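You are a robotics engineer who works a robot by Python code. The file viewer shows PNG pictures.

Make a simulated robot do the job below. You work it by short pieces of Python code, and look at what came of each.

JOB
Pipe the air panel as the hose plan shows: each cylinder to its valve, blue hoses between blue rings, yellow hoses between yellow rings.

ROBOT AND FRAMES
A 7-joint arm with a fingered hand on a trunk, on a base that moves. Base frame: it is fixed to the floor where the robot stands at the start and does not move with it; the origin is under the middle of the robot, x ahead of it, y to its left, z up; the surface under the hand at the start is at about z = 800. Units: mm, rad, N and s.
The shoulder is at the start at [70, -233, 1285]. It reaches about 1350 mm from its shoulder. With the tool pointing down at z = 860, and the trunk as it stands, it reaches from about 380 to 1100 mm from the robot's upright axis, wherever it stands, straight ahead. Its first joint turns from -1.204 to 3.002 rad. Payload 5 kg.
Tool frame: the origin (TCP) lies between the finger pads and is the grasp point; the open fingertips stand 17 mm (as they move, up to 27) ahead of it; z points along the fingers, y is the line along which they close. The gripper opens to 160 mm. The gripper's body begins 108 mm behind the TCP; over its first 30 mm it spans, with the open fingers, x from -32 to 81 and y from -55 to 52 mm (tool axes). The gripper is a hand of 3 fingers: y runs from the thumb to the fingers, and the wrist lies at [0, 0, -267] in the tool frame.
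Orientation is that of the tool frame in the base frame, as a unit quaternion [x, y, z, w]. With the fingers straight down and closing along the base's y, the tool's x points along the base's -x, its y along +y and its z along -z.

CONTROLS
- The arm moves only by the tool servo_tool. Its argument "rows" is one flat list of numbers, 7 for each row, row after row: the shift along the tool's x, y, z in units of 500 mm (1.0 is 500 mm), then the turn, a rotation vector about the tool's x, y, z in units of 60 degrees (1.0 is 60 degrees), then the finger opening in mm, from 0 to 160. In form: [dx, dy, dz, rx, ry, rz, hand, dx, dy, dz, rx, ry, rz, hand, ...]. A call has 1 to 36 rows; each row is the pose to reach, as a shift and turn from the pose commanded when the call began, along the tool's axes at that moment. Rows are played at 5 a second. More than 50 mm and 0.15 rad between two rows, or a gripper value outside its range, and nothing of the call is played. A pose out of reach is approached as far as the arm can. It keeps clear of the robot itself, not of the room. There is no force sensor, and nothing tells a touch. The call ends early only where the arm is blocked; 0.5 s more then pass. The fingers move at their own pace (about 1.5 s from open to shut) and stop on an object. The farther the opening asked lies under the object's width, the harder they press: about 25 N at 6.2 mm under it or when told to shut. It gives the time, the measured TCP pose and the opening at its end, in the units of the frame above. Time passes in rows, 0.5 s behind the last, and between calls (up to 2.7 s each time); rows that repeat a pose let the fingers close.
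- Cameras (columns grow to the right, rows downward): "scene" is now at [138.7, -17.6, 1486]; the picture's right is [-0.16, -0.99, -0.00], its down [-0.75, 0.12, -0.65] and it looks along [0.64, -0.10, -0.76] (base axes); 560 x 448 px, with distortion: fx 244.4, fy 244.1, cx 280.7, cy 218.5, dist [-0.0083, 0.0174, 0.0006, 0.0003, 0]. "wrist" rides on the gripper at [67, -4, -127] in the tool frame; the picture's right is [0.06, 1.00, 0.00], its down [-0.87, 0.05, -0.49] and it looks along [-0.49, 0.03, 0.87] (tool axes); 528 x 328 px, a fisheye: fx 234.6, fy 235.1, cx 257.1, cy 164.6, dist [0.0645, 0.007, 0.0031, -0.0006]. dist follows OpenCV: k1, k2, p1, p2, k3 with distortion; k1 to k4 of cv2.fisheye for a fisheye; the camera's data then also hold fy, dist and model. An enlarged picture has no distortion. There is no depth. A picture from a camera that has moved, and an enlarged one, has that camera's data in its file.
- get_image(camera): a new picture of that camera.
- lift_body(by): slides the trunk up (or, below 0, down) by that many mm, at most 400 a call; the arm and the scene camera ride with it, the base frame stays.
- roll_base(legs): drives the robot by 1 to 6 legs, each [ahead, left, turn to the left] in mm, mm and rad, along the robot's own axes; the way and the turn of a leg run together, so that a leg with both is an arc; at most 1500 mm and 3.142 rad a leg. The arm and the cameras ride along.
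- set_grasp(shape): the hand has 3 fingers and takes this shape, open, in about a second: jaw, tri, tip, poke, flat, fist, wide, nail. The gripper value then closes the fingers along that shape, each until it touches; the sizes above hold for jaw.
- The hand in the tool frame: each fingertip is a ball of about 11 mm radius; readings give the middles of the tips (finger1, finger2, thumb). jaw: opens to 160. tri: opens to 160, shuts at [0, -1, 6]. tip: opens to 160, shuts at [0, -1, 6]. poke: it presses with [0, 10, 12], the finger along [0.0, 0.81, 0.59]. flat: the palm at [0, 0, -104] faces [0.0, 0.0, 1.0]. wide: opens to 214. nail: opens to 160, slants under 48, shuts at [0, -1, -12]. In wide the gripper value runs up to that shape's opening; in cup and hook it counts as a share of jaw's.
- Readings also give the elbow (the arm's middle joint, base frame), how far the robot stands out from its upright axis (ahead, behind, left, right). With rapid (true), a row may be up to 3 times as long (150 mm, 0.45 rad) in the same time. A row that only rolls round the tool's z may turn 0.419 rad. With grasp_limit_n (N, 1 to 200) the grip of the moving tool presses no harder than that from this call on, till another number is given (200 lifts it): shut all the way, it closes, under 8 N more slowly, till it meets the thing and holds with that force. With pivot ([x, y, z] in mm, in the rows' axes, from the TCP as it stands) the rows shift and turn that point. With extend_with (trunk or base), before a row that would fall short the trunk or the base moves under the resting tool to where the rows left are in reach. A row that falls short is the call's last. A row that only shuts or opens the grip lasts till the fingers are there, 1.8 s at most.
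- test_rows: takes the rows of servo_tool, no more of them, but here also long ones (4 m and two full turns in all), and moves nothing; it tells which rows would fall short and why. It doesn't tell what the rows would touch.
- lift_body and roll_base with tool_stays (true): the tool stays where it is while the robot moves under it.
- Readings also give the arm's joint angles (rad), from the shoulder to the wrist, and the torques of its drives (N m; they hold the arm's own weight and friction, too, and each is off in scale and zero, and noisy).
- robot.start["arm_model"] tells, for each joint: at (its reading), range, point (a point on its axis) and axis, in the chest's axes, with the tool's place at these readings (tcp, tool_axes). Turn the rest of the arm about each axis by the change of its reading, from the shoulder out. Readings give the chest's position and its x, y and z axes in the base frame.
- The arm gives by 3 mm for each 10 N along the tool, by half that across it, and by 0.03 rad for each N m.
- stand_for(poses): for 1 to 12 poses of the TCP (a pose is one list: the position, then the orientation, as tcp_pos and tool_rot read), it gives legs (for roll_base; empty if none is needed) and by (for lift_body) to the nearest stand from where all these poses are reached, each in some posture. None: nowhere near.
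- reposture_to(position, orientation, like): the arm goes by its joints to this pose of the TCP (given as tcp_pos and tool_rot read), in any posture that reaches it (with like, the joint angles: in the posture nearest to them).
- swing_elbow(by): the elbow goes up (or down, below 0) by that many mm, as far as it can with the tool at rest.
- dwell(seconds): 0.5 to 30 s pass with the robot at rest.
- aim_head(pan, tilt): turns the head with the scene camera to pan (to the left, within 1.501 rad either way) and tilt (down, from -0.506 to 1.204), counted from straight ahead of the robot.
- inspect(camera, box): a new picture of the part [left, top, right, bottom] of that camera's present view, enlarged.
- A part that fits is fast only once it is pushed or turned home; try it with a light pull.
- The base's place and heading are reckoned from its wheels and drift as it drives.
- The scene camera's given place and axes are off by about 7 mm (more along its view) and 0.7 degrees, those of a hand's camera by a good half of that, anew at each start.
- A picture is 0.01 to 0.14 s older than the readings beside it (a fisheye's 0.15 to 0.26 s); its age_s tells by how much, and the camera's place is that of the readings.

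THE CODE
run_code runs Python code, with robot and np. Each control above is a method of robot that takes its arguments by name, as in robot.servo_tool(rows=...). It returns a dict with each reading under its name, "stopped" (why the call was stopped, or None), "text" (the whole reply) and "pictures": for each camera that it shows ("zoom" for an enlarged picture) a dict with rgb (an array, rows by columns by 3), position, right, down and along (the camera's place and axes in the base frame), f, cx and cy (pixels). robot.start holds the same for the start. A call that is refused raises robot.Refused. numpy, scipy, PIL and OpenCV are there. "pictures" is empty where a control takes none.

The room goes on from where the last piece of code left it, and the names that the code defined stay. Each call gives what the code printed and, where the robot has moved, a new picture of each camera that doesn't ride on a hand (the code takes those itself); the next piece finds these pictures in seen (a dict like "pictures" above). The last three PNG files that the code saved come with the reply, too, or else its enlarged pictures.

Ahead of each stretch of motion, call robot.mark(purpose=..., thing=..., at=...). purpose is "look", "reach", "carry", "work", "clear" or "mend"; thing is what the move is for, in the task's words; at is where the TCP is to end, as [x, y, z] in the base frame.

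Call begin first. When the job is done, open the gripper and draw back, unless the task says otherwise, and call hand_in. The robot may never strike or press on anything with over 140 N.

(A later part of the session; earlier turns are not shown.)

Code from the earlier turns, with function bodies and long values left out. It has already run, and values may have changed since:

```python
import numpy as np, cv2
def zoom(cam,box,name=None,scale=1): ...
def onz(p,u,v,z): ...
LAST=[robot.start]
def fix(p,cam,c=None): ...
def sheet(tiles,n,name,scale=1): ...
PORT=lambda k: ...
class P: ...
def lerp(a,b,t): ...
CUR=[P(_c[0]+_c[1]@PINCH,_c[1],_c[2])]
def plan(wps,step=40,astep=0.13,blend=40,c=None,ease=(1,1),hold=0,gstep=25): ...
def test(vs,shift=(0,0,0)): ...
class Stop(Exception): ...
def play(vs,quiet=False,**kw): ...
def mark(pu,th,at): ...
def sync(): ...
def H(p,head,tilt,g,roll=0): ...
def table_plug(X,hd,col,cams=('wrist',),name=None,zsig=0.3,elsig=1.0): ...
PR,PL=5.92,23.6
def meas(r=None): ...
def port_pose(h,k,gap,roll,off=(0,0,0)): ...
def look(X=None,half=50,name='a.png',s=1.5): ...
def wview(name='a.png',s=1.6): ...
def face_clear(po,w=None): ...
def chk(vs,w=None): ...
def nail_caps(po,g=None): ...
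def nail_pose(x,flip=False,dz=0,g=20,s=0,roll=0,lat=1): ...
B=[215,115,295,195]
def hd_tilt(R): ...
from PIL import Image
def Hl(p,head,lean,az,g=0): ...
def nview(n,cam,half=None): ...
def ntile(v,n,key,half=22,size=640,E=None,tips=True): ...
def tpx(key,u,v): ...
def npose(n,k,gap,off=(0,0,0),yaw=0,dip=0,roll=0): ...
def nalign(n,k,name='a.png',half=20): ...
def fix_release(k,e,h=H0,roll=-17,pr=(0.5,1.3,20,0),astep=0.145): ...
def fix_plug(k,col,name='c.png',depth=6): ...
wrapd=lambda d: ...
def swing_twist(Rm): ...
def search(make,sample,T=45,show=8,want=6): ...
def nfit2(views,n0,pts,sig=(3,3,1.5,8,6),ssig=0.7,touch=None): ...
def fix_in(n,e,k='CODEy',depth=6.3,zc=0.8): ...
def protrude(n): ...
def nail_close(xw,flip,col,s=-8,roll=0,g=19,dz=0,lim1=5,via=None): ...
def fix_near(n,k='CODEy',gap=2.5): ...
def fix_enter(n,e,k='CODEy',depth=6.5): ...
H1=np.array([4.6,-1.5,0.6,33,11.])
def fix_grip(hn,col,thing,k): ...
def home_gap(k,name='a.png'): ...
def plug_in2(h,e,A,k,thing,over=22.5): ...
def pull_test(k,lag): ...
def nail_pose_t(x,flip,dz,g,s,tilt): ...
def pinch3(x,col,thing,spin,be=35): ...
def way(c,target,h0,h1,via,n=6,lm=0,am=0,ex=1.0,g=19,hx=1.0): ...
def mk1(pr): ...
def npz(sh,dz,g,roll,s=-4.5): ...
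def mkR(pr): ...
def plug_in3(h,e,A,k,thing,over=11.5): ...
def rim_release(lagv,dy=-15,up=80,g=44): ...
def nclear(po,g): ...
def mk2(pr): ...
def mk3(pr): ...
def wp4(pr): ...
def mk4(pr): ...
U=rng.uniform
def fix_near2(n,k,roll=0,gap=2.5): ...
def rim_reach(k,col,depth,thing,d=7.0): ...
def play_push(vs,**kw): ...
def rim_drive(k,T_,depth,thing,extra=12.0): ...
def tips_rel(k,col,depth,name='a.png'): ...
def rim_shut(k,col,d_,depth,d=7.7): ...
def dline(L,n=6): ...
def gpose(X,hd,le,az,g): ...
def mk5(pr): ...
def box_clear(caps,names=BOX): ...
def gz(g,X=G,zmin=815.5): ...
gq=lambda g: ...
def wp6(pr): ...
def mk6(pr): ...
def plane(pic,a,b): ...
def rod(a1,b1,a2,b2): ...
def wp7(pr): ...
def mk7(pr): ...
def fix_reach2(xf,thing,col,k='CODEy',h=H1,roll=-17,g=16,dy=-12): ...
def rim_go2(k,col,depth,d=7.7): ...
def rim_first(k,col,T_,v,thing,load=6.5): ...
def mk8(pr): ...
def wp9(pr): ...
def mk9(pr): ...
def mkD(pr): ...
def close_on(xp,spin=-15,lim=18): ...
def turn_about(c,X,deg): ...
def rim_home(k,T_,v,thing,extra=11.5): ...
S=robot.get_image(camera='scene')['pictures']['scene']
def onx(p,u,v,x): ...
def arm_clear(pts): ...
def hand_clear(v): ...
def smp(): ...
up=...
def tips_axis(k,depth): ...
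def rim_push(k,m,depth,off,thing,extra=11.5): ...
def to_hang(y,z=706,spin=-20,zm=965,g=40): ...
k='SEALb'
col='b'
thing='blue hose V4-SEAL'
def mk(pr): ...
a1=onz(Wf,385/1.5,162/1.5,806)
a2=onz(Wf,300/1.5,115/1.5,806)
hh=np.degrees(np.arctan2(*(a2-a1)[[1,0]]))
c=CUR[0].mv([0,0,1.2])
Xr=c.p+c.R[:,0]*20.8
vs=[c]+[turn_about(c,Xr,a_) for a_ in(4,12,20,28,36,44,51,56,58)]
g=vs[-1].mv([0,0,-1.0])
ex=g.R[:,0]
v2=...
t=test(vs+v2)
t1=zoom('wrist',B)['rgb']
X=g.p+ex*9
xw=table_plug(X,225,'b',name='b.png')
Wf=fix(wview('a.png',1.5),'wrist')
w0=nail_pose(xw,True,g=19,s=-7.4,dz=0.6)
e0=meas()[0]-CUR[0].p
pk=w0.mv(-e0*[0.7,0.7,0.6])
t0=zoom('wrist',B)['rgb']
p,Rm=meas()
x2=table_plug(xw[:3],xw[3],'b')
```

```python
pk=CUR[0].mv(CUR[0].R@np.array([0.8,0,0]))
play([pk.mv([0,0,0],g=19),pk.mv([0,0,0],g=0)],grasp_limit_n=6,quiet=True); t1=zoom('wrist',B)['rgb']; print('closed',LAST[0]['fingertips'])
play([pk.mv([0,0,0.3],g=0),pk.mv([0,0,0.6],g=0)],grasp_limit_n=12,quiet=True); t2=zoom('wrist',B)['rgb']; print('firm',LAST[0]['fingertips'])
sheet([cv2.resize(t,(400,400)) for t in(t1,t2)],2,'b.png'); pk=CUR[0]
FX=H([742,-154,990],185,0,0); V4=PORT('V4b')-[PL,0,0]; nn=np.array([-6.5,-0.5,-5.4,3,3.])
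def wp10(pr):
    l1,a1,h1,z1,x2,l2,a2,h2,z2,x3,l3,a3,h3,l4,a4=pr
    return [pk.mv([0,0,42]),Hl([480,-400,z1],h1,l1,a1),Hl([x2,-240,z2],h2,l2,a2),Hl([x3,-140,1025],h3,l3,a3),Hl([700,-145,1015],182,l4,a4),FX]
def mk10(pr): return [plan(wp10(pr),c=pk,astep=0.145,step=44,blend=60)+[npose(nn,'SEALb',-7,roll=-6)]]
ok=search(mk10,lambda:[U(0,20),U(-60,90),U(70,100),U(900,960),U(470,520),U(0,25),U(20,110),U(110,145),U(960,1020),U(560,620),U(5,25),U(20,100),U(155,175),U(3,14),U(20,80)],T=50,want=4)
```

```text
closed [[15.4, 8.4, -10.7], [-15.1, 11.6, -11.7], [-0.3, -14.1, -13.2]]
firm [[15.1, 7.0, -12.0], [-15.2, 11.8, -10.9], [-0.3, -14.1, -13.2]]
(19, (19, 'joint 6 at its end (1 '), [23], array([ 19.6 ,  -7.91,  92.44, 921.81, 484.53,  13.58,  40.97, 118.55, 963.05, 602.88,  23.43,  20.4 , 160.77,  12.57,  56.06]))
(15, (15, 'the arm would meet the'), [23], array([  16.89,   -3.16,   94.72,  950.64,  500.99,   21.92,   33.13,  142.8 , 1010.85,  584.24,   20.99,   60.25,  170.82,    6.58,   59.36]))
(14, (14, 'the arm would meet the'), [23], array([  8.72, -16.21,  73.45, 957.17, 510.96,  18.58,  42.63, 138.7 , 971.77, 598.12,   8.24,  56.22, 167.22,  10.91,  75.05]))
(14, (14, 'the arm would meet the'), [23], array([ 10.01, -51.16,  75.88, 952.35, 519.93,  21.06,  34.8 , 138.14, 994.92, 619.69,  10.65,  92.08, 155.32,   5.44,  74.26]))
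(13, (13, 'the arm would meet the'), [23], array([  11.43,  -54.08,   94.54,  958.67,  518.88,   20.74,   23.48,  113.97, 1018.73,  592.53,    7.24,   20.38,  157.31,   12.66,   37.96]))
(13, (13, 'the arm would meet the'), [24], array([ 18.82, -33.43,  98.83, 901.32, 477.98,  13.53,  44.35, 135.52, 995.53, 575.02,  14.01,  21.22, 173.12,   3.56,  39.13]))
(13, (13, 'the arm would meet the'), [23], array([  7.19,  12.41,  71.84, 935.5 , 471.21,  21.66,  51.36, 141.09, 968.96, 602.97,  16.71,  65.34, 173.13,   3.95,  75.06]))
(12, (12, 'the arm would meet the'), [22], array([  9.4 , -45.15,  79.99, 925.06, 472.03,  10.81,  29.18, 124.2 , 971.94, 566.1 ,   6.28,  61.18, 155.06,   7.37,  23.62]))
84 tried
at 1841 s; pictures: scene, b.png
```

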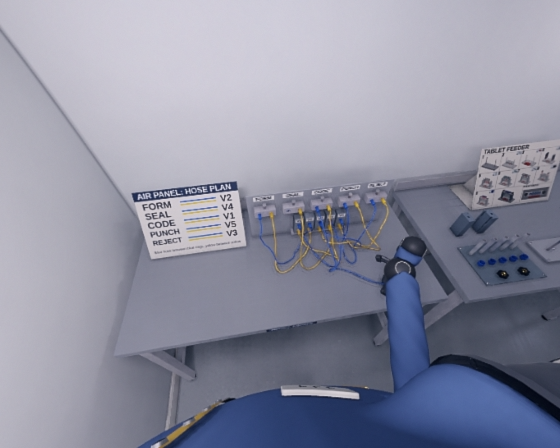

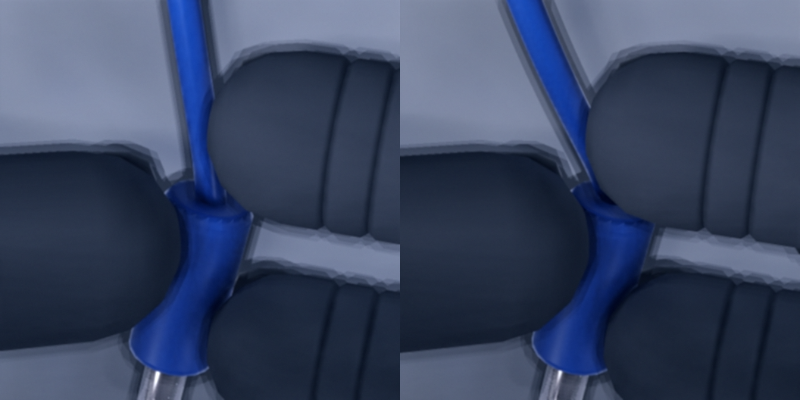

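```python
def wp10(pr):
    l1,a1,h1,x1,y1,z1,x2,y2,l2,a2,h2,z2,x3,l3,a3,h3,z3,l4,a4=pr
    return [pk.mv([0,0,42]),Hl([x1,y1,z1],h1,l1,a1),Hl([x2,y2,z2],h2,l2,a2),Hl([x3,-170,z3],h3,l3,a3),Hl([700,-150,1020],180,l4,a4),FX]
ok=search(mk10,lambda:[U(20,45),U(-45,0),U(60,95),U(490,560),U(-470,-400),U(900,990),U(510,620),U(-340,-260),U(35,58),U(-35,10),U(100,130),U(1000,1070),U(590,660),U(35,55),U(10,50),U(140,165),U(1020,1070),U(12,30),U(35,80)],T=70,want=4)
Image.fromarray(S['rgb'][::4,::4]).save('s.png')
```

```text
(99, (99, ''), [26], array([  34.94,  -27.82,   77.94,  525.43, -443.48,  910.16,  601.99, -299.76,   46.61,  -14.73,  112.59, 1064.19,  654.64,   49.78,   11.89,  149.62, 1054.35,
         21.93,   71.53]))
(99, (99, ''), [27], array([  34.44,  -37.68,   85.34,  553.64, -437.8 ,  978.16,  575.27, -318.76,   57.55,   -1.52,  129.39, 1042.7 ,  642.02,   40.49,   31.15,  149.61, 1054.29,
         28.97,   60.11]))
(99, (99, ''), [27], array([  32.72,  -40.63,   83.77,  518.43, -464.05,  913.74,  610.13, -269.85,   56.97,    5.34,  116.05, 1036.08,  631.1 ,   50.34,   17.91,  151.13, 1039.88,
         26.21,   37.07]))
(99, (99, ''), [27], array([  20.41,  -32.62,   75.78,  493.17, -459.9 ,  961.54,  604.94, -336.73,   52.52,  -21.17,  112.41, 1066.99,  614.9 ,   38.94,   43.25,  145.44, 1051.17,
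         22.9 ,   42.21]))
(21, (21, 'the arm would meet the'), [27], array([  43.22,  -26.54,   94.5 ,  511.9 , -458.47,  977.44,  582.26, -315.8 ,   35.9 ,  -21.61,  118.73, 1039.93,  609.18,   43.34,   23.53,  141.9 , 1052.07,
         21.73,   74.07]))
(18, (18, 'the arm would meet the'), [28], array([  31.94,  -11.57,   60.21,  534.26, -408.56,  980.  ,  565.98, -288.17,   38.58,  -25.69,  129.34, 1002.5 ,  653.65,   40.34,   31.23,  145.89, 1024.51,
         27.56,   63.43]))
(18, (18, 'the arm would meet the'), [25], array([  40.13,  -26.86,   86.85,  533.64, -405.88,  920.34,  543.17, -301.48,   38.13,   -8.96,  111.84, 1051.73,  646.35,   36.95,   49.83,  159.58, 1057.76,
         16.39,   46.49]))
(17, (17, 'the arm would meet the'), [27], array([  37.6 ,  -40.99,   75.52,  552.2 , -438.67,  977.79,  532.88, -270.16,   51.05,  -33.83,  103.15, 1051.61,  648.71,   42.41,   20.66,  164.35, 1062.35,
         29.93,   42.9 ]))
29 tried
at 1841 s; pictures: scene, s.png
```

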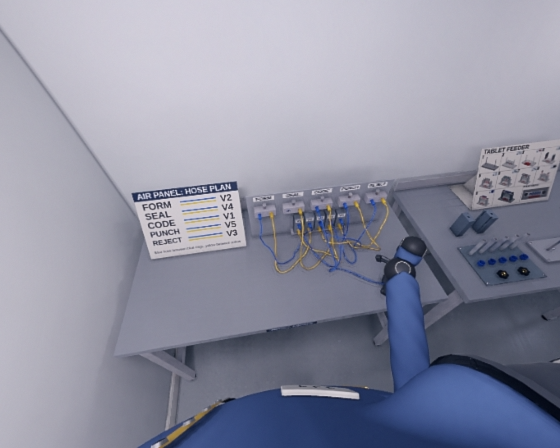

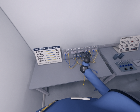

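```python
pr=ok[1]; mark('carry',thing,FX)
play([pk.mv([0,0,d]) for d in(5,13,26,42)],grasp_limit_n=19,quiet=True); t0=zoom('wrist',B)['rgb']; print(LAST[0]['fingertips'])
n0=np.array([-6.5,-0.5,-5.4,6,3.]); vw=nview(n0,'wrist'); sheet([cv2.resize(t0,(600,600)),ntile(vw,n0,'w',size=600,tips=False)],2,'a.png')
vs=plan(wp10(pr)[1:],astep=0.145,step=44,blend=60,hold=2); print(chk(vs,5)); print([round(np.linalg.norm(v.p-V4)) for v in vs])
```

```text
[[15.9, 5.7, -11.6], [-15.2, 11.8, -10.9], [0.0, -12.2, -11.9]]
n 27 face 13 edge 31 wrist 212 q [ 1.36  0.6  -1.65  1.69 -1.39 -0.19  0.99] every row is in reach
True
[318, 307, 294, 284, 275, 268, 262, 258, 254, 252, 253, 255, 255, 256, 260, 268, 272, 267, 260, 252, 244, 235, 228, 224, 221, 221, 221]
at 1842 s; pictures: scene, a.png
```

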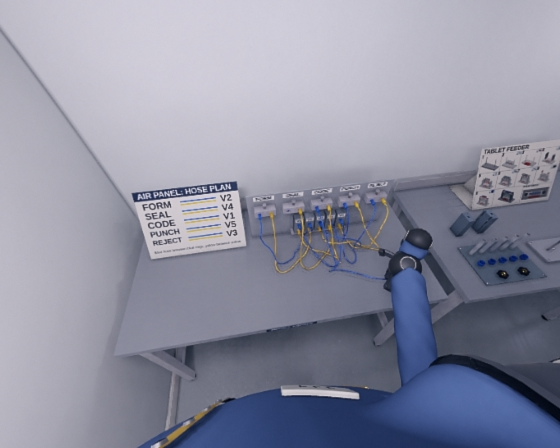

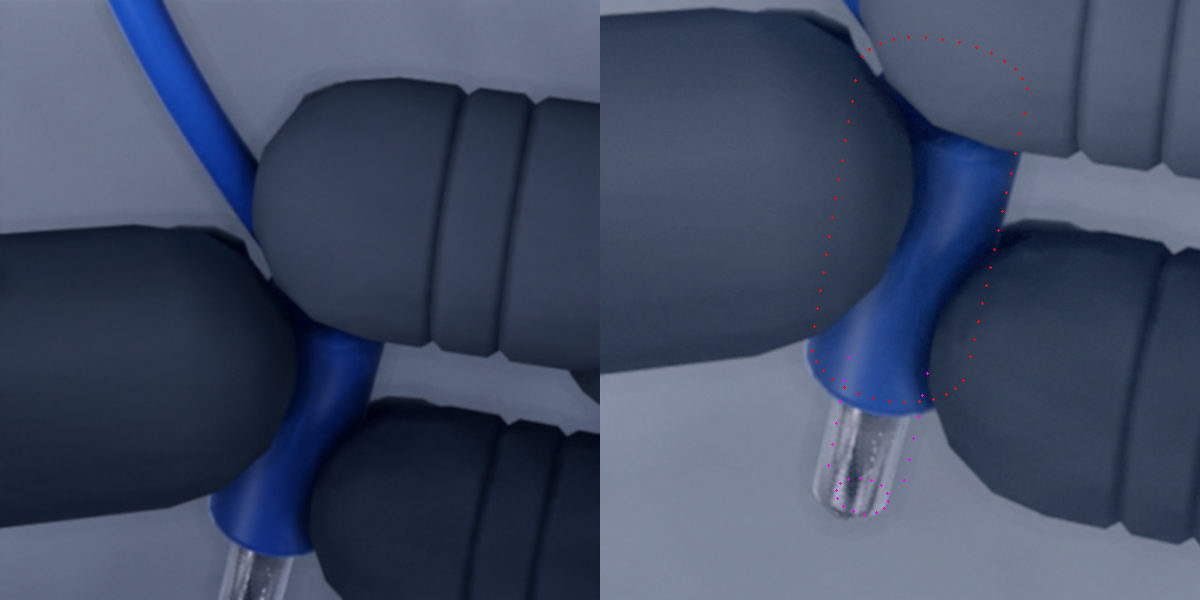

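```python
play(vs); look(np.array([650,-250,860]),65,'b.png',1.8)
n0=np.array([-7,-0.5,-5.4,9,3.])
vw=nview(n0,'wrist'); vsn=nview(n0,'scene')
sheet([ntile(vw,n0,'w',size=700,tips=False),ntile(vsn,n0,'s',half=30,size=700)],2,'a.png'); print(LAST[0]['fingertips'])
```

```text
t 1849.6 n 27 pinch [ 742.89 -153.73  992.78] err [0.89 0.27 2.78] [0.17 0.13 0.01] w 0.2 q [ 1.43  0.6  -1.74  1.73 -1.34 -0.16  1.03] elb [ 549. -519. 1460.] 
[[15.1, 3.6, -13.1], [-15.4, 11.0, -11.2], [0.1, -12.1, -11.4]]
at 1850 s; pictures: scene, b.png, a.png
```

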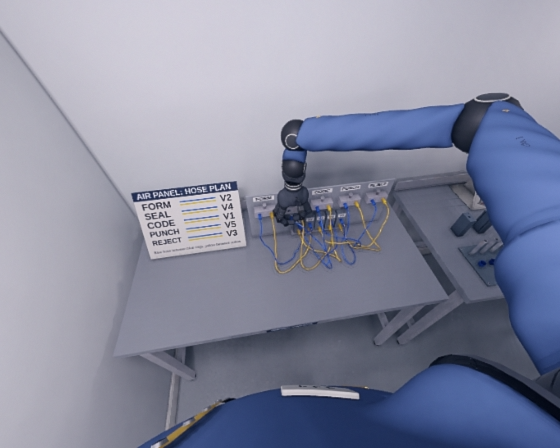

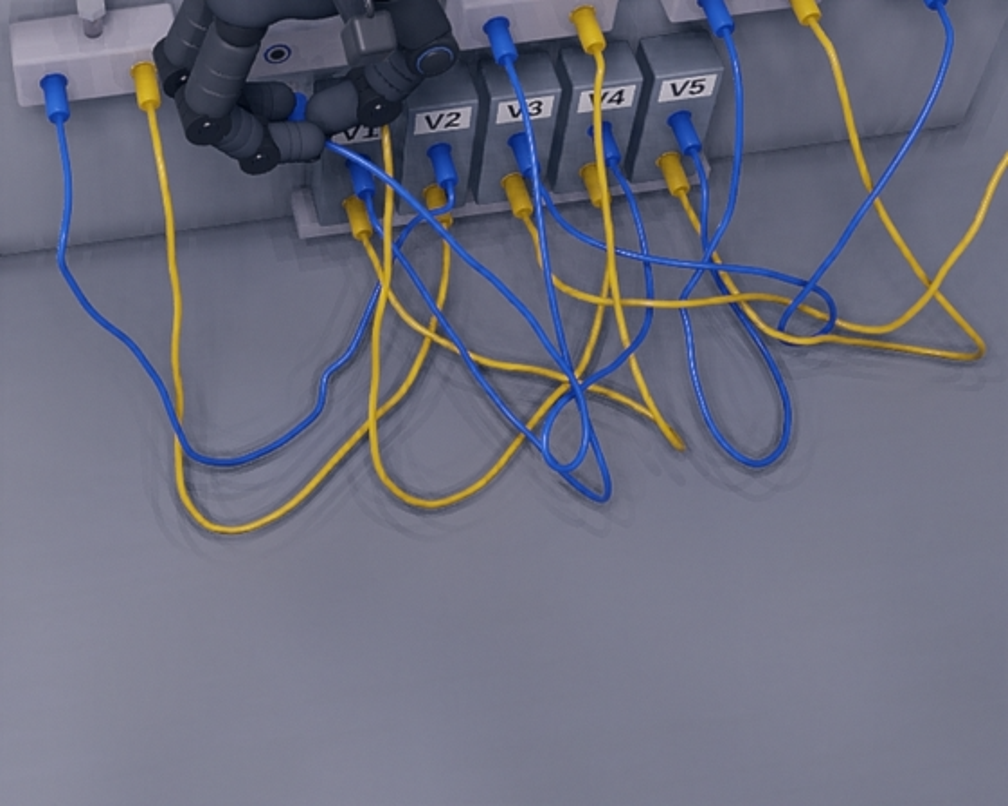

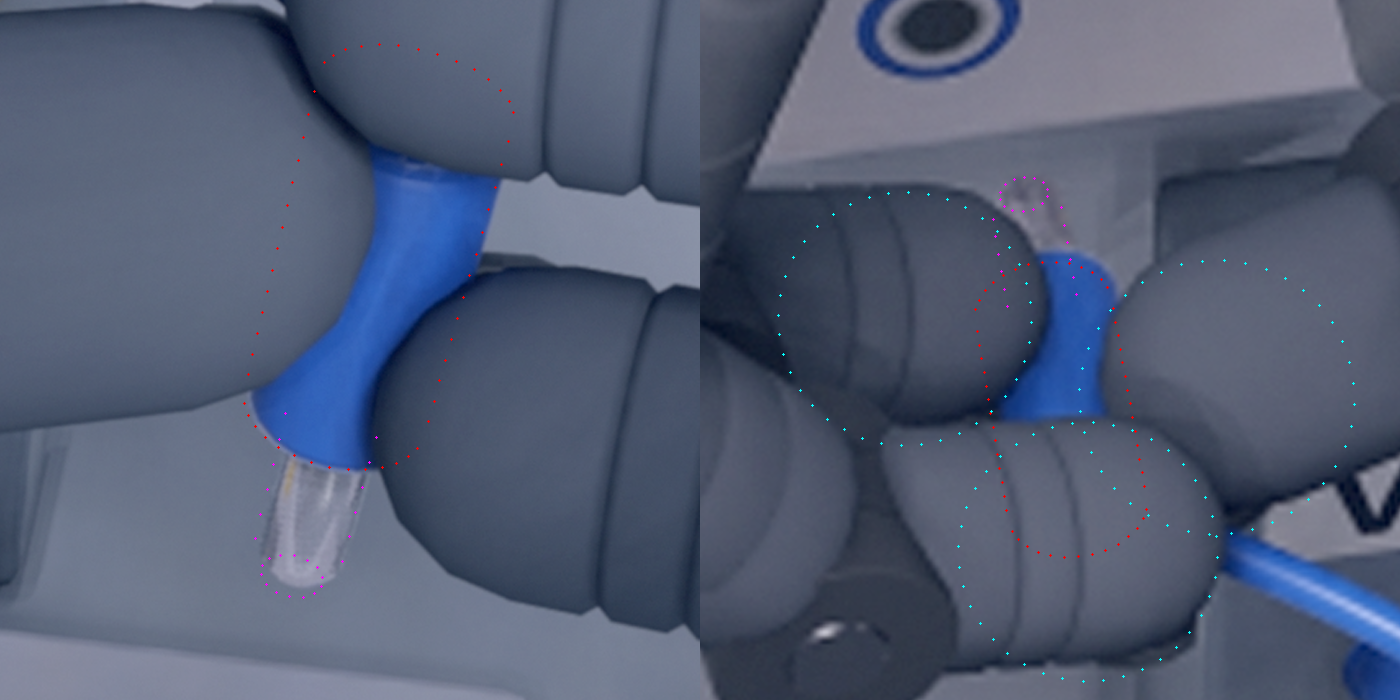

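```python
pts=[(0,'p',*tpx('w',u,v)) for u,v in((280,462),(260,545),(367,478),(349,558),(298,588),(272,578),(325,585))]
pts+=[(0,'b',*tpx('w',u,v)) for u,v in((252,400),(257,424),(274,446),(300,461),(330,468),(365,470),(500,183),(490,220),(479,262))]
pts+=[(1,'b',*tpx('s',u-700,v)) for u,v in((1048,251),(1080,252),(1104,266),(1115,290),(1000,412))]
pts+=[(1,'p',*tpx('s',u-700,v)) for u,v in((1025,177),(1000,190),(1052,185),(1068,235))]
n=nfit2([vw,vsn],[-7,-0.5,-5.4,9,3],pts,sig=(3,3,0.6,8,4),ssig=2.5); print(n)
sheet([ntile(vw,n,'w',size=600,tips=False),ntile(vsn,n,'s',half=30,size=600)],2,'c.png')
for roll in(0,-3,-6,-9):
    tg=npose(n,k,-7.5,roll=roll); print(roll,nclear(tg,2),nclear(tg,22),box_clear(nail_caps(tg,2)),[round(805.6-max(a[0],b[0])-r,1) for a,b,r in nail_caps(tg,2)])
```

```text
n [-7.4  -0.29 -5.46  8.33  6.23 -0.84  0.88] sd [0.43 0.06 0.57 0.22 0.5 ] rms 0.69 tip [-32.97  -4.03  -2.64]
[-7.4  -0.29 -5.46  8.33  6.23]
0 {'SEALy': 1.6} {'FORMy': 12.0, 'SEALy': -1.8} {'seal': 1.8, 'form': 5.9} [np.float64(31.3), np.float64(32.5), np.float64(35.4), np.float64(1.8), np.float64(3.0), np.float64(5.9), np.float64(10.5), np.float64(7.0), np.float64(10.0)]
-3 {'FORMy': 18.9, 'SEALy': 3.7} {'FORMy': 10.0, 'SEALy': 0.5} {'seal': 1.8, 'form': 5.5} [np.float64(31.3), np.float64(32.5), np.float64(35.4), np.float64(1.8), np.float64(3.0), np.float64(5.9), np.float64(10.5), np.float64(7.0), np.float64(10.0)]
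-6 {'FORMy': 16.8, 'SEALy': 5.8} {'FORMy': 8.1, 'SEALy': 2.8} {'seal': 1.8, 'form': 5.1} [np.float64(31.3), np.float64(32.5), np.float64(35.4), np.float64(1.8), np.float64(3.0), np.float64(5.9), np.float64(10.5), np.float64(7.0), np.float64(10.0)]
-9 {'FORMy': 14.5, 'SEALy': 8.0} {'FORMy': 5.9, 'SEALy': 5.0} {'seal': 1.8, 'form': 4.8} [np.float64(31.3), np.float64(32.5), np.float64(35.4), np.float64(1.8), np.float64(3.0), np.float64(5.9), np.float64(10.5), np.float64(7.0), np.float64(10.0)]
at 1850 s; pictures: c.png
```

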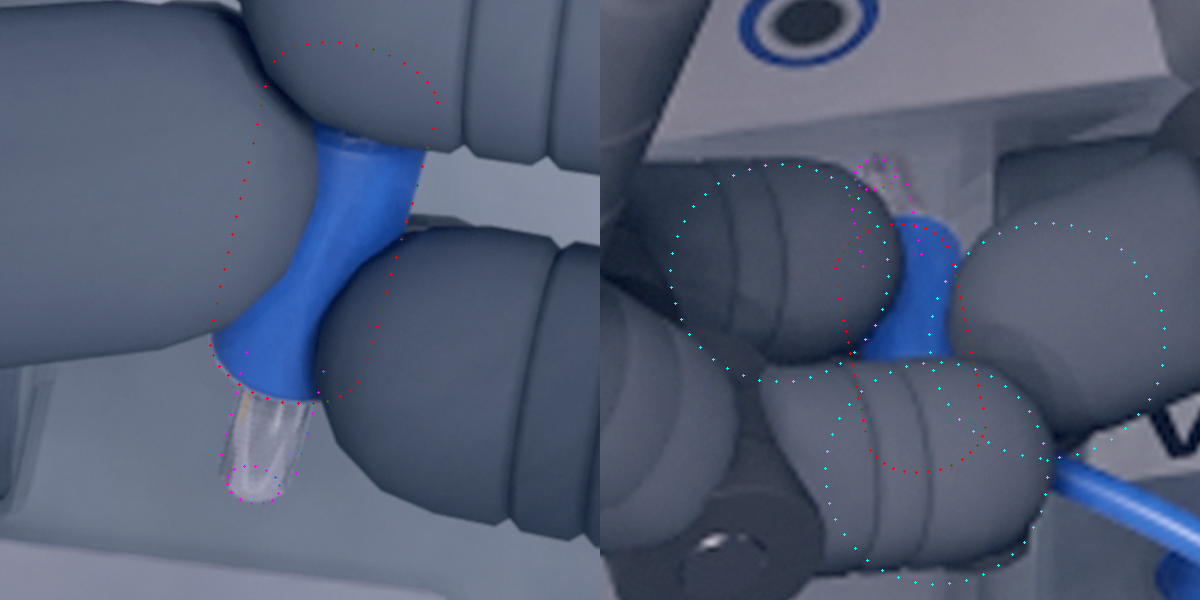

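```python
e,A,vw=fix_near2(n,k,roll=-7)
```

```text
rings ['SEALb'] hand shift [ 0.87 -1.74  0.85] turn [-0.06 -0.06 -0.06] rms 0.49
true - commanded [ 1.76 -1.47  3.62]
every row is in reach {'FORMy': 13.3, 'SEALy': 5.3} {'FORMy': 5.7, 'SEALy': 2.6}
t 1851.3 n 8 pinch [ 773.07 -155.41  981.01] err [ 3.29 -1.37  2.29] [ 0.1   0.04 -0.11] w 0.2 q [ 1.55  0.49 -1.99  1.7  -1.22 -0.22  1.07] elb [ 580. -467. 1519.] 
no rings
tip - hole [-0.44 -0.41  0.23] axis [ 1. -0. -0.]
at 1851 s; pictures: scene, a.png
```

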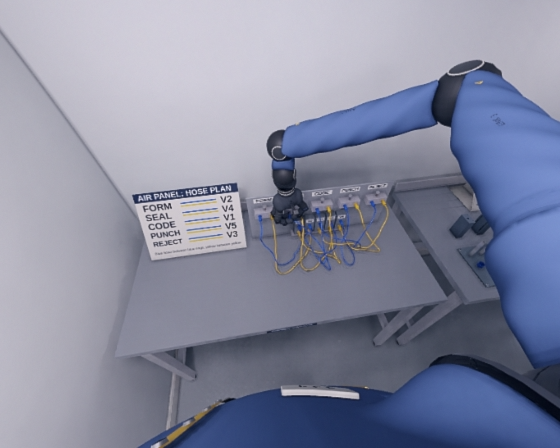

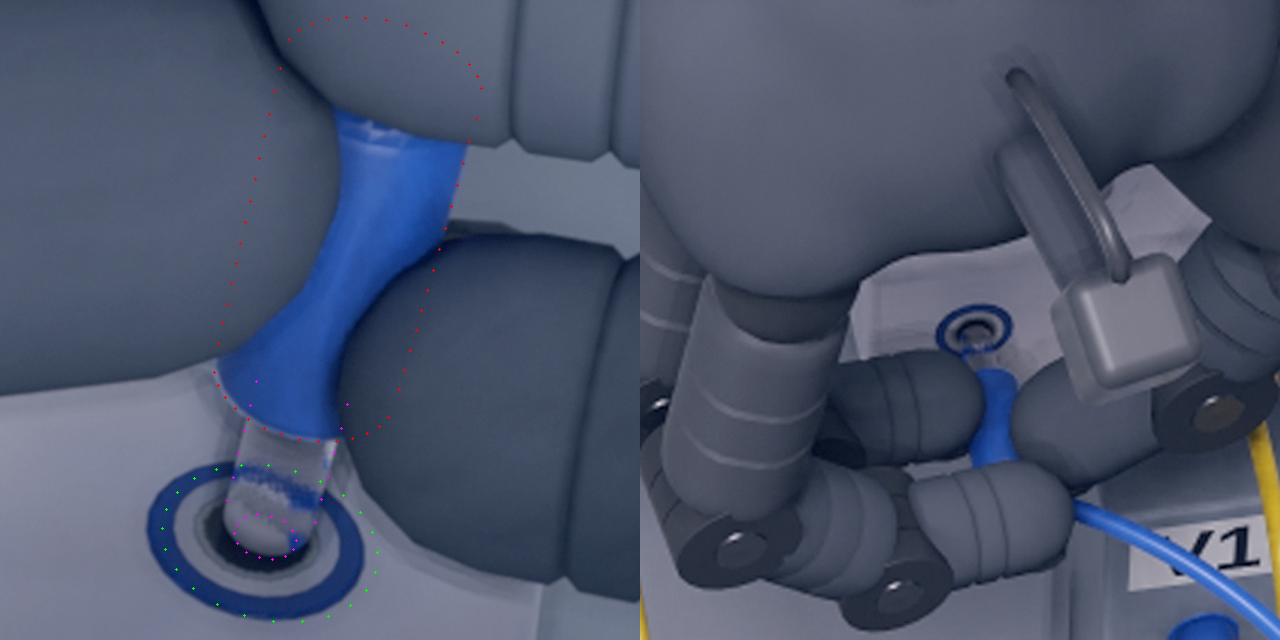

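```python
e,A,vw=fix_in(n,np.array([-0.5,0.75,0.0]),k,9.0,zc=0.9)
```

```text
moved [1.02 0.08 0.48] of 2.7
no rings
tip - hole [ 0.57 -0.37  0.74] axis [ 1. -0.  0.]
NOT IN
at 1852 s; pictures: scene, b.png
```

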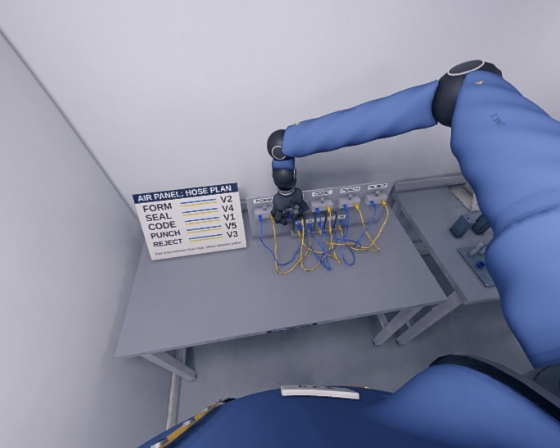

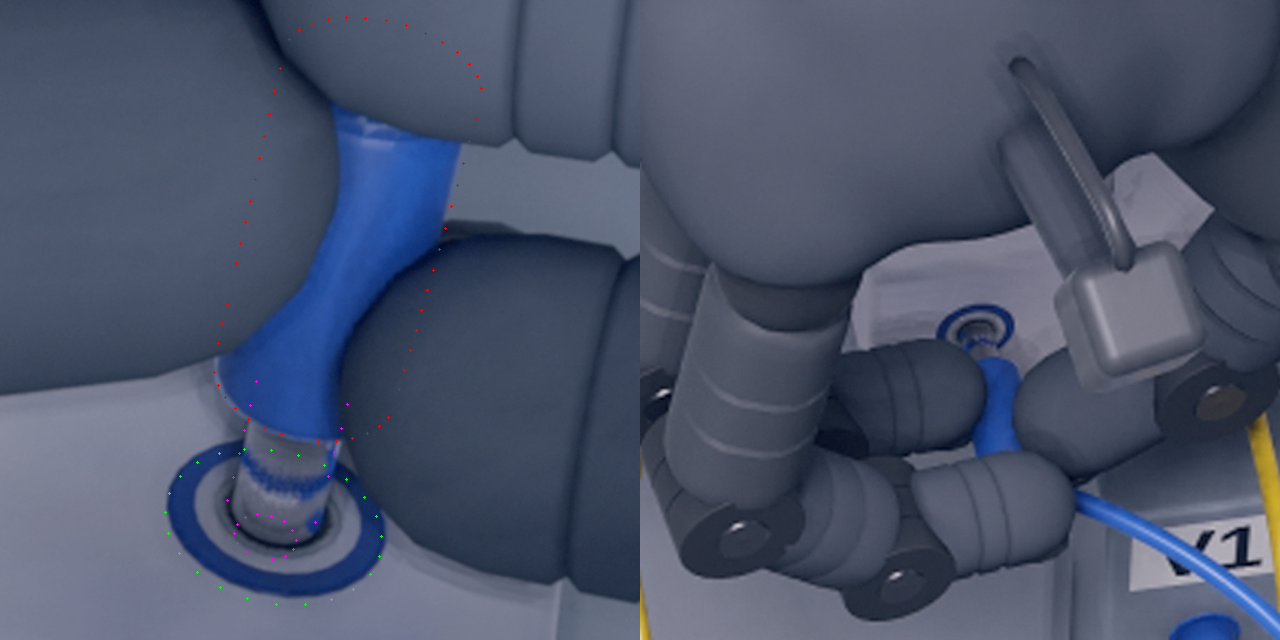

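```python
c=CUR[0]; play([c.mv([d,0,0]) for d in(2,4.5,6.8,6.8)]); print(LAST[0]['fingertips']); e,A,vw=nalign(n,k)
```

```text
t 1853.2 n 4 pinch [ 779.09 -155.83  982.12] err [-0.2  -1.18  3.4 ] [ 0.02  0.03 -0.14] w 0.2 q [ 1.55  0.48 -1.99  1.68 -1.22 -0.21  1.05] elb [ 583. -463. 1518.] 
[[15.1, 3.6, -13.1], [-15.4, 11.0, -11.2], [0.1, -12.1, -11.4]]
no rings
tip - hole [ 5.58 -0.84  1.35] axis [ 1. -0. -0.]
at 1853 s; pictures: scene, a.png
```

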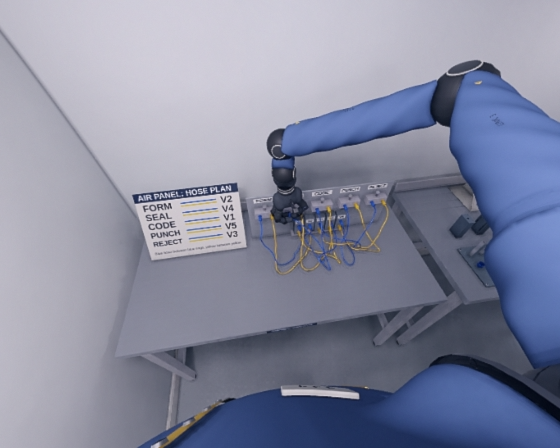

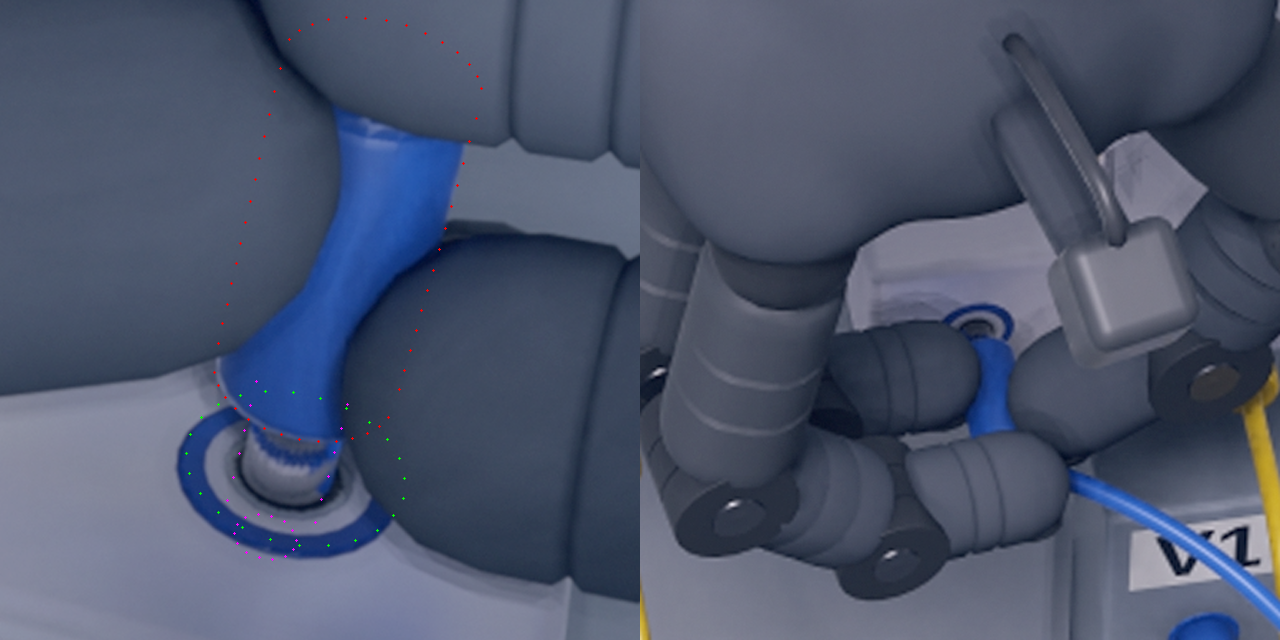

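```python
c=CUR[0]; play([c.mv([d,-0.1*d,-0.1*d]) for d in(1.8,3.8,3.8)]); print(LAST[0]['fingertips']); e,A,vw=nalign(n,k)
```

```text
t 1853.9 n 3 pinch [ 780.78 -155.62  981.35] err [-2.31 -0.59  3.01] [ 0.21  0.08 -0.13] w 0.2 q [ 1.55  0.48 -1.99  1.68 -1.22 -0.21  1.04] elb [ 584. -465. 1515.] 
[[15.2, 5.2, -13.4], [-15.4, 11.0, -11.2], [0.1, -12.1, -11.4]]
no rings
tip - hole [ 7.27 -0.64  0.55] axis [ 1. -0. -0.]
at 1854 s; pictures: scene, a.png
```

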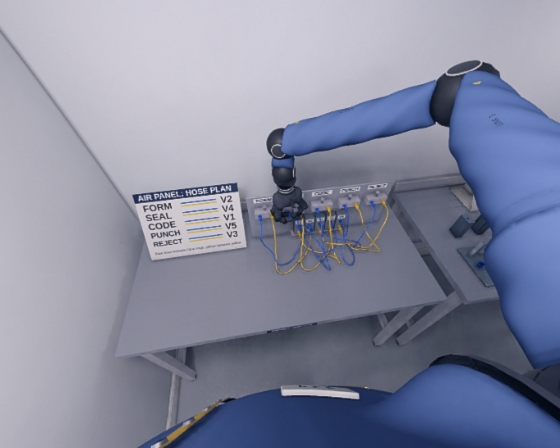

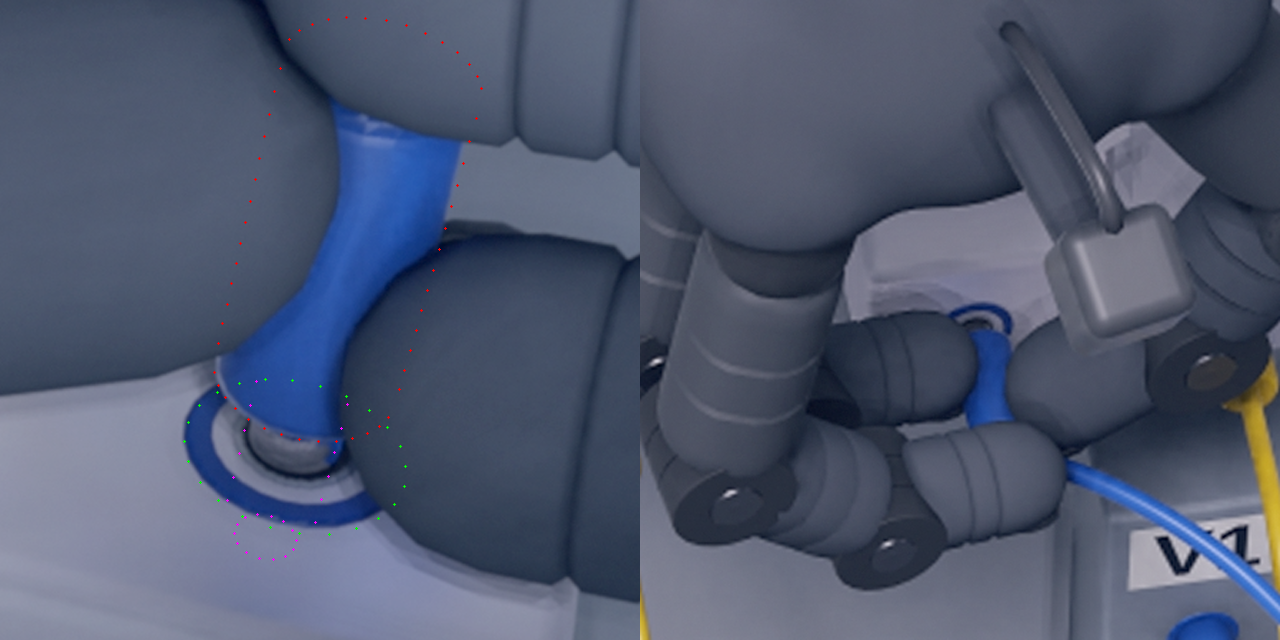

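```python
CURx=CUR[0]; CUR[0]=CURx
for pr in((0.7,1.3,45,-5),(0.6,1.4,40,-10),(0.8,1.1,50,-10),(0.5,1.3,55,-5),(0.9,1.0,55,-5),(0.7,1.3,30,-5),(0.5,1.5,30,0)):
    vs,up=fix_release(k,np.array([0,0,0.5]),h=H1,pr=pr); vs=[v.mv([-2.5,0,0]) if i<4 else v for i,v in enumerate(vs)]; t=test(vs); print(t[:100])
    if t.startswith('every'): break
else: raise Stop()
e0=meas()[0]-CUR[0].p; print([nclear(v.mv([2,-0.6,3]),v.g) for v in vs[:8]],[box_clear(nail_caps(v.mv([2,-0.6,3]))) for v in vs[:8]],[round(face_clear(v)) for v in vs[4:]])
mark('clear',thing,up); play(vs[:3]); nalign(n,k,'a.png'); rest=vs[3:]
```

```text
would fall short: row 30, 31, 32, 33 (row 30: joint 3, 7 at its end (1 is at the shoulder); short by
would fall short: row 30, 31, 32, 33 (row 30: joint 3, 7 at its end (1 is at the shoulder); short by
would fall short: row 31, 32, 33 (row 31: joint 3, 7 at its end (1 is at the shoulder); short by 2.0
would fall short: row 30, 31, 32, 33 (row 30: joint 3, 7 at its end (1 is at the shoulder); short by
would fall short: row 31, 32, 33 (row 31: joint 3, 7 at its end (1 is at the shoulder); short by 1.0
would fall short: row 21, 22, 31, 32, 33 (row 21: joint 5, 7 at its end (1 is at the shoulder); shor
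would fall short: row 30, 31, 32, 33 (row 30: joint 3, 7 at its end (1 is at the shoulder); short by
Traceback (most recent call last):
  File "code630", line 5, in <module>
    else: raise Stop()
          ^^^^^^^^^^^^
Stop
at 1854 s; pictures: scene
```

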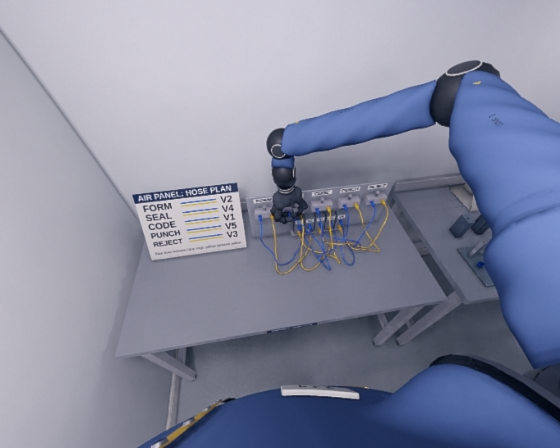

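```python
c0=CUR[0].mv([-2.5,0,-0.35]); pp=port_pose(H1,k,-8,-17); up=P(pp.p+[-62,-5,88],pp.R,30); hd,le,az=swing_twist(up.R); h0=hd_tilt(c0.R)[0]%360; print(hd,le,az,h0,swing_twist(c0.R))
rel=[c0.mv([0,0,0],g=0),c0.mv([0,0,0],g=10),c0.mv([-1,0,1],g=19),c0.mv([-3,0,9],g=22)]
def mkT(pr):
    ex,eh,daz,dx,dy,dz=pr
    W=[c0.mv([-14,0,38],g=26)]+[Hl(up.p+[8*(1-s)+dx*np.sin(np.pi*s),dy*np.sin(np.pi*s),-12*(1-s)+dz*np.sin(np.pi*s)],h0+(hd-h0)*s**eh,le*s**ex,az+daz*(1-s**2),30) for s in(0.25,0.5,0.75)]+[up]
    v=rel+plan(W,c=rel[-1],astep=0.145,blend=20,ease=(0,1)); return [v+[pp.mv([-20,-5,15]),pp,pp.mv([10,0,0])]]
ok=search(mkT,lambda:[U(0.4,1.2),U(0.9,1.5),U(20,75),U(-50,0),U(-70,10),U(-10,25)],T=60,want=4)
Image.fromarray(S['rgb'][::4,::4]).save('s.png')
```

```text
-31.24887876392379 61.702235344158304 -20.772183724186984 189.0620569921757 (np.float64(-171.28852196306335), np.float64(9.360043863142035), np.float64(-48.15093182828103))
(99, (99, ''), [36], array([  0.49,   1.19,  68.86,  -9.72, -49.5 ,   5.09]))
(99, (99, ''), [36], array([  0.53,   1.2 ,  71.83, -26.12, -37.72,  21.8 ]))
(99, (99, ''), [36], array([  0.41,   1.24,  63.9 , -25.6 , -13.11,  19.95]))
(99, (99, ''), [36], array([  0.4 ,   0.9 ,  66.97, -12.06,  -2.1 ,  14.59]))
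(31, (31, 'joint 3, 7 at its end '), [36], array([  0.93,   1.33,  43.88, -22.19, -10.33,  -8.63]))
(31, (31, 'joint 3, 7 at its end '), [36], array([  0.72,   1.07,  41.29, -34.32,   3.97,   7.42]))
(31, (31, 'joint 3, 7 at its end '), [36], array([  0.67,   0.98,  37.4 ,  -3.16, -24.57,   1.36]))
(31, (31, 'joint 3, 7 at its end '), [36], array([  1.07,   1.15,  58.32,  -0.34, -16.79,  15.54]))
47 tried
at 1854 s; pictures: scene, s.png
```

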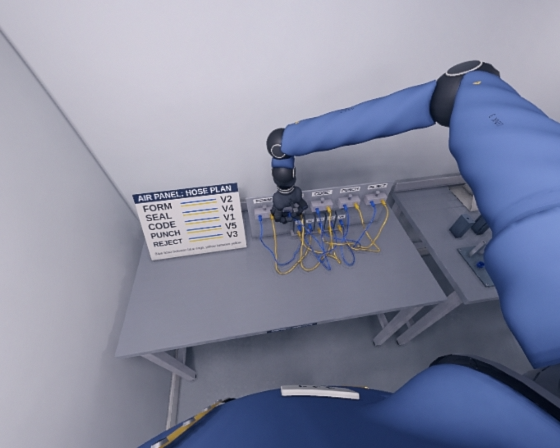

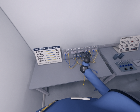

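```python
for pr in([0.45,1.2,70,-20,-30,15],ok[1],ok[2]):
    full=mkT(pr)[0]; t=test(full); print(t[:100])
    if t.startswith('every'): break
assert t.startswith('every'); vs=full[:-3]
print([nclear(v.mv([2,-0.6,3]),v.g) for v in vs[:8]],[round(face_clear(v)) for v in vs[4:]],[round(min(min(a[2],b[2])-r for a,b,r in nail_caps(v))) for v in vs[4:]])
mark('clear',thing,up); play(vs[:3]); nalign(n,k,'a.png'); rest=vs[3:]
```

```text
every row is in reach
[{'FORMy': 17.5, 'SEALy': 6.6}, {'FORMy': 13.1, 'SEALy': 5.1}, {'FORMy': 9.8, 'SEALy': 4.8}, {'FORMy': 13.2, 'SEALy': 11.5}, {}, {}, {}, {}] [7, 18, 26, 31, 37, 44, 51, 54, 54, 54, 55, 56, 59, 62, 65, 67, 67, 67, 69, 70, 71, 72, 72, 74, 75, 72, 68, 65, 64] [1016, 1026, 1034, 1039, 1044, 1047, 1049, 1049, 1048, 1047, 1047, 1047, 1048, 1049, 1049, 1050, 1051, 1052, 1054, 1057, 1060, 1061, 1062, 1060, 1056, 1053, 1049, 1046, 1045]
t 1855.6 n 3 pinch [ 782.3  -155.48  982.39] err [ 2.71 -0.45  3.4 ] [ 0.13 -0.02 -0.2 ] w 18.1 q [ 1.55  0.48 -1.99  1.68 -1.22 -0.21  1.05] elb [ 582. -465. 1518.] 
no rings
tip - hole [ 8.78 -0.53  1.65] axis [ 1. -0.  0.]
at 1856 s; pictures: scene, a.png
```

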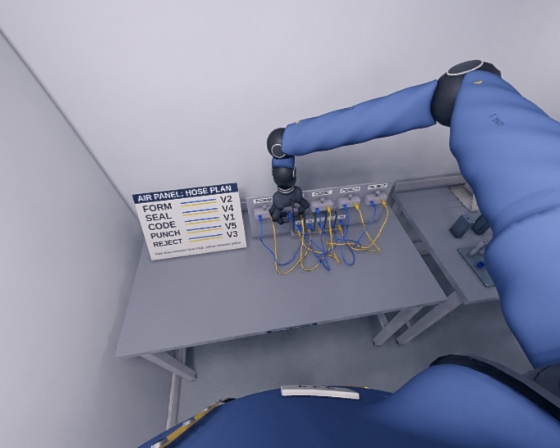

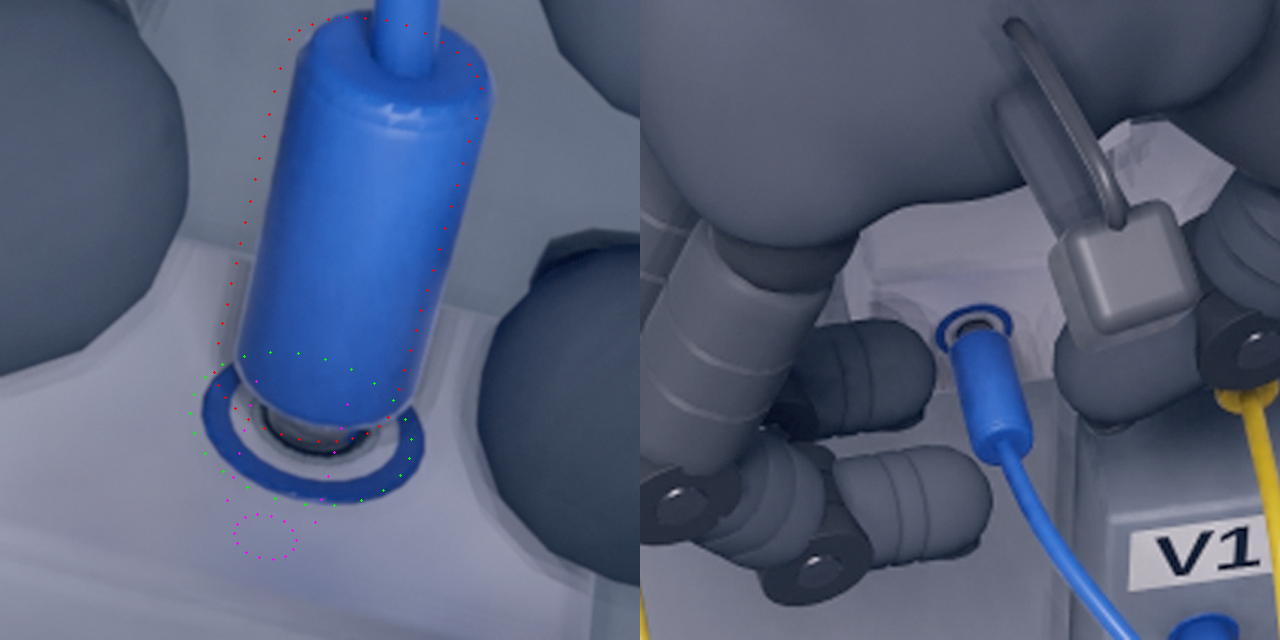

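```python
t=test(rest); print(t); assert t.startswith('every')
play(rest); wview('b.png',1.6); xf,v=fix_plug(k,col,'a.png',depth=8.7); print(xf)
```

```text
every row is in reach
t 1864.3 n 30 pinch [ 715.96 -154.09 1072.48] err [ 1.56 -1.33  2.75] [-0.    0.11 -0.19] w 28.6 q [ 0.07  0.05 -0.65  2.13  1.44 -0.78  1.1 ] elb [ 144. -241.  985.] 
no rings
depth, heading, elevation, shift [ 9.43 -0.47 -2.11  0.01  0.64 -0.01] n 51 rms 0.77
[ 789.7  -152.77  987.44   -0.47   -2.11]
at 1864 s; pictures: scene, b.png, a.png
```

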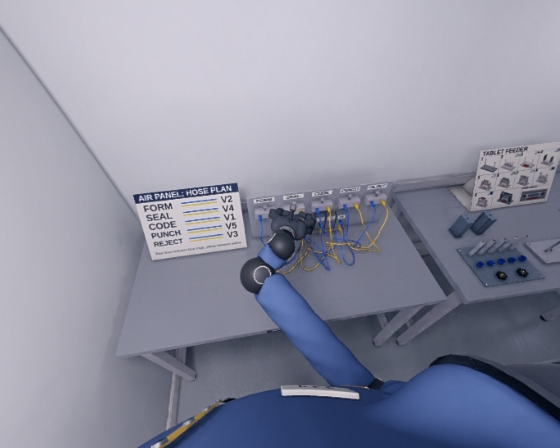

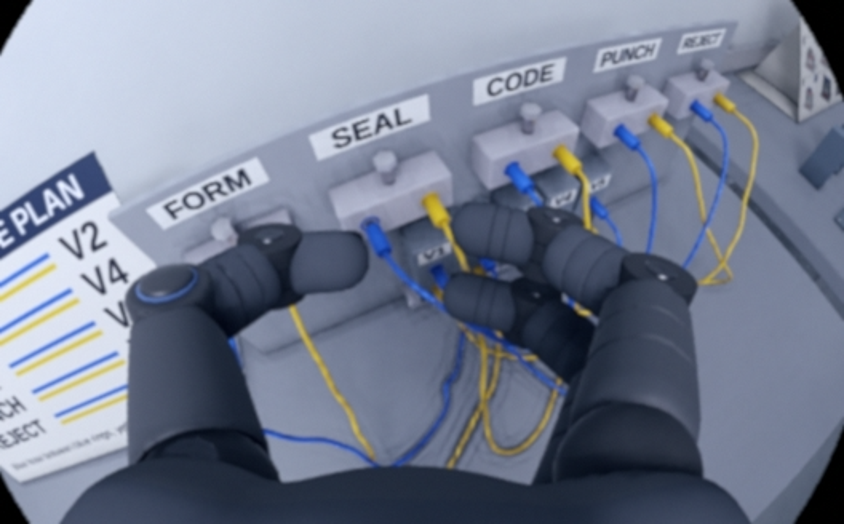

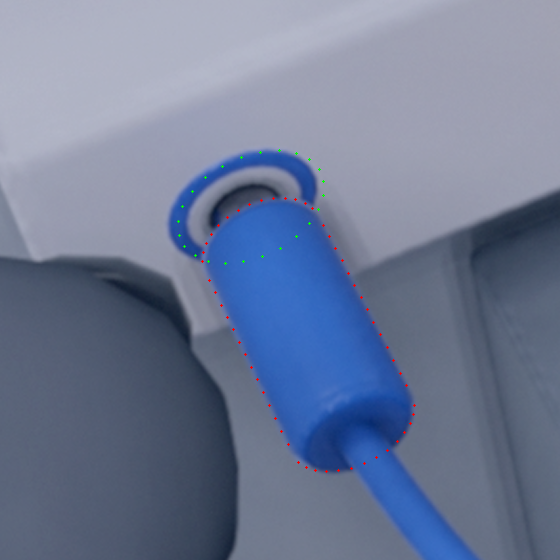

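```python
d_,v=rim_reach(k,col,9.0,thing,d=7.7); wview('b.png',1.6)
```

```text
no rings
12 every row is in reach {} {}
t 1868.1 n 12 pinch [ 763.83 -149.06  985.27] err [ 2.48 -0.78  3.26] [ 0.02  0.12 -0.27] w 17.0 q [ 0.02  0.01 -0.53  1.92  1.1  -0.7   1.39] elb [ 112. -217.  981.] 
no rings
depth, heading, elevation, shift [10.2   0.42 -0.76  0.01  0.27  0.14] n 46 rms 0.61
pinch - rear face [-7.12  0.59  1.66]
at 1868 s; pictures: scene, c.png, b.png
```

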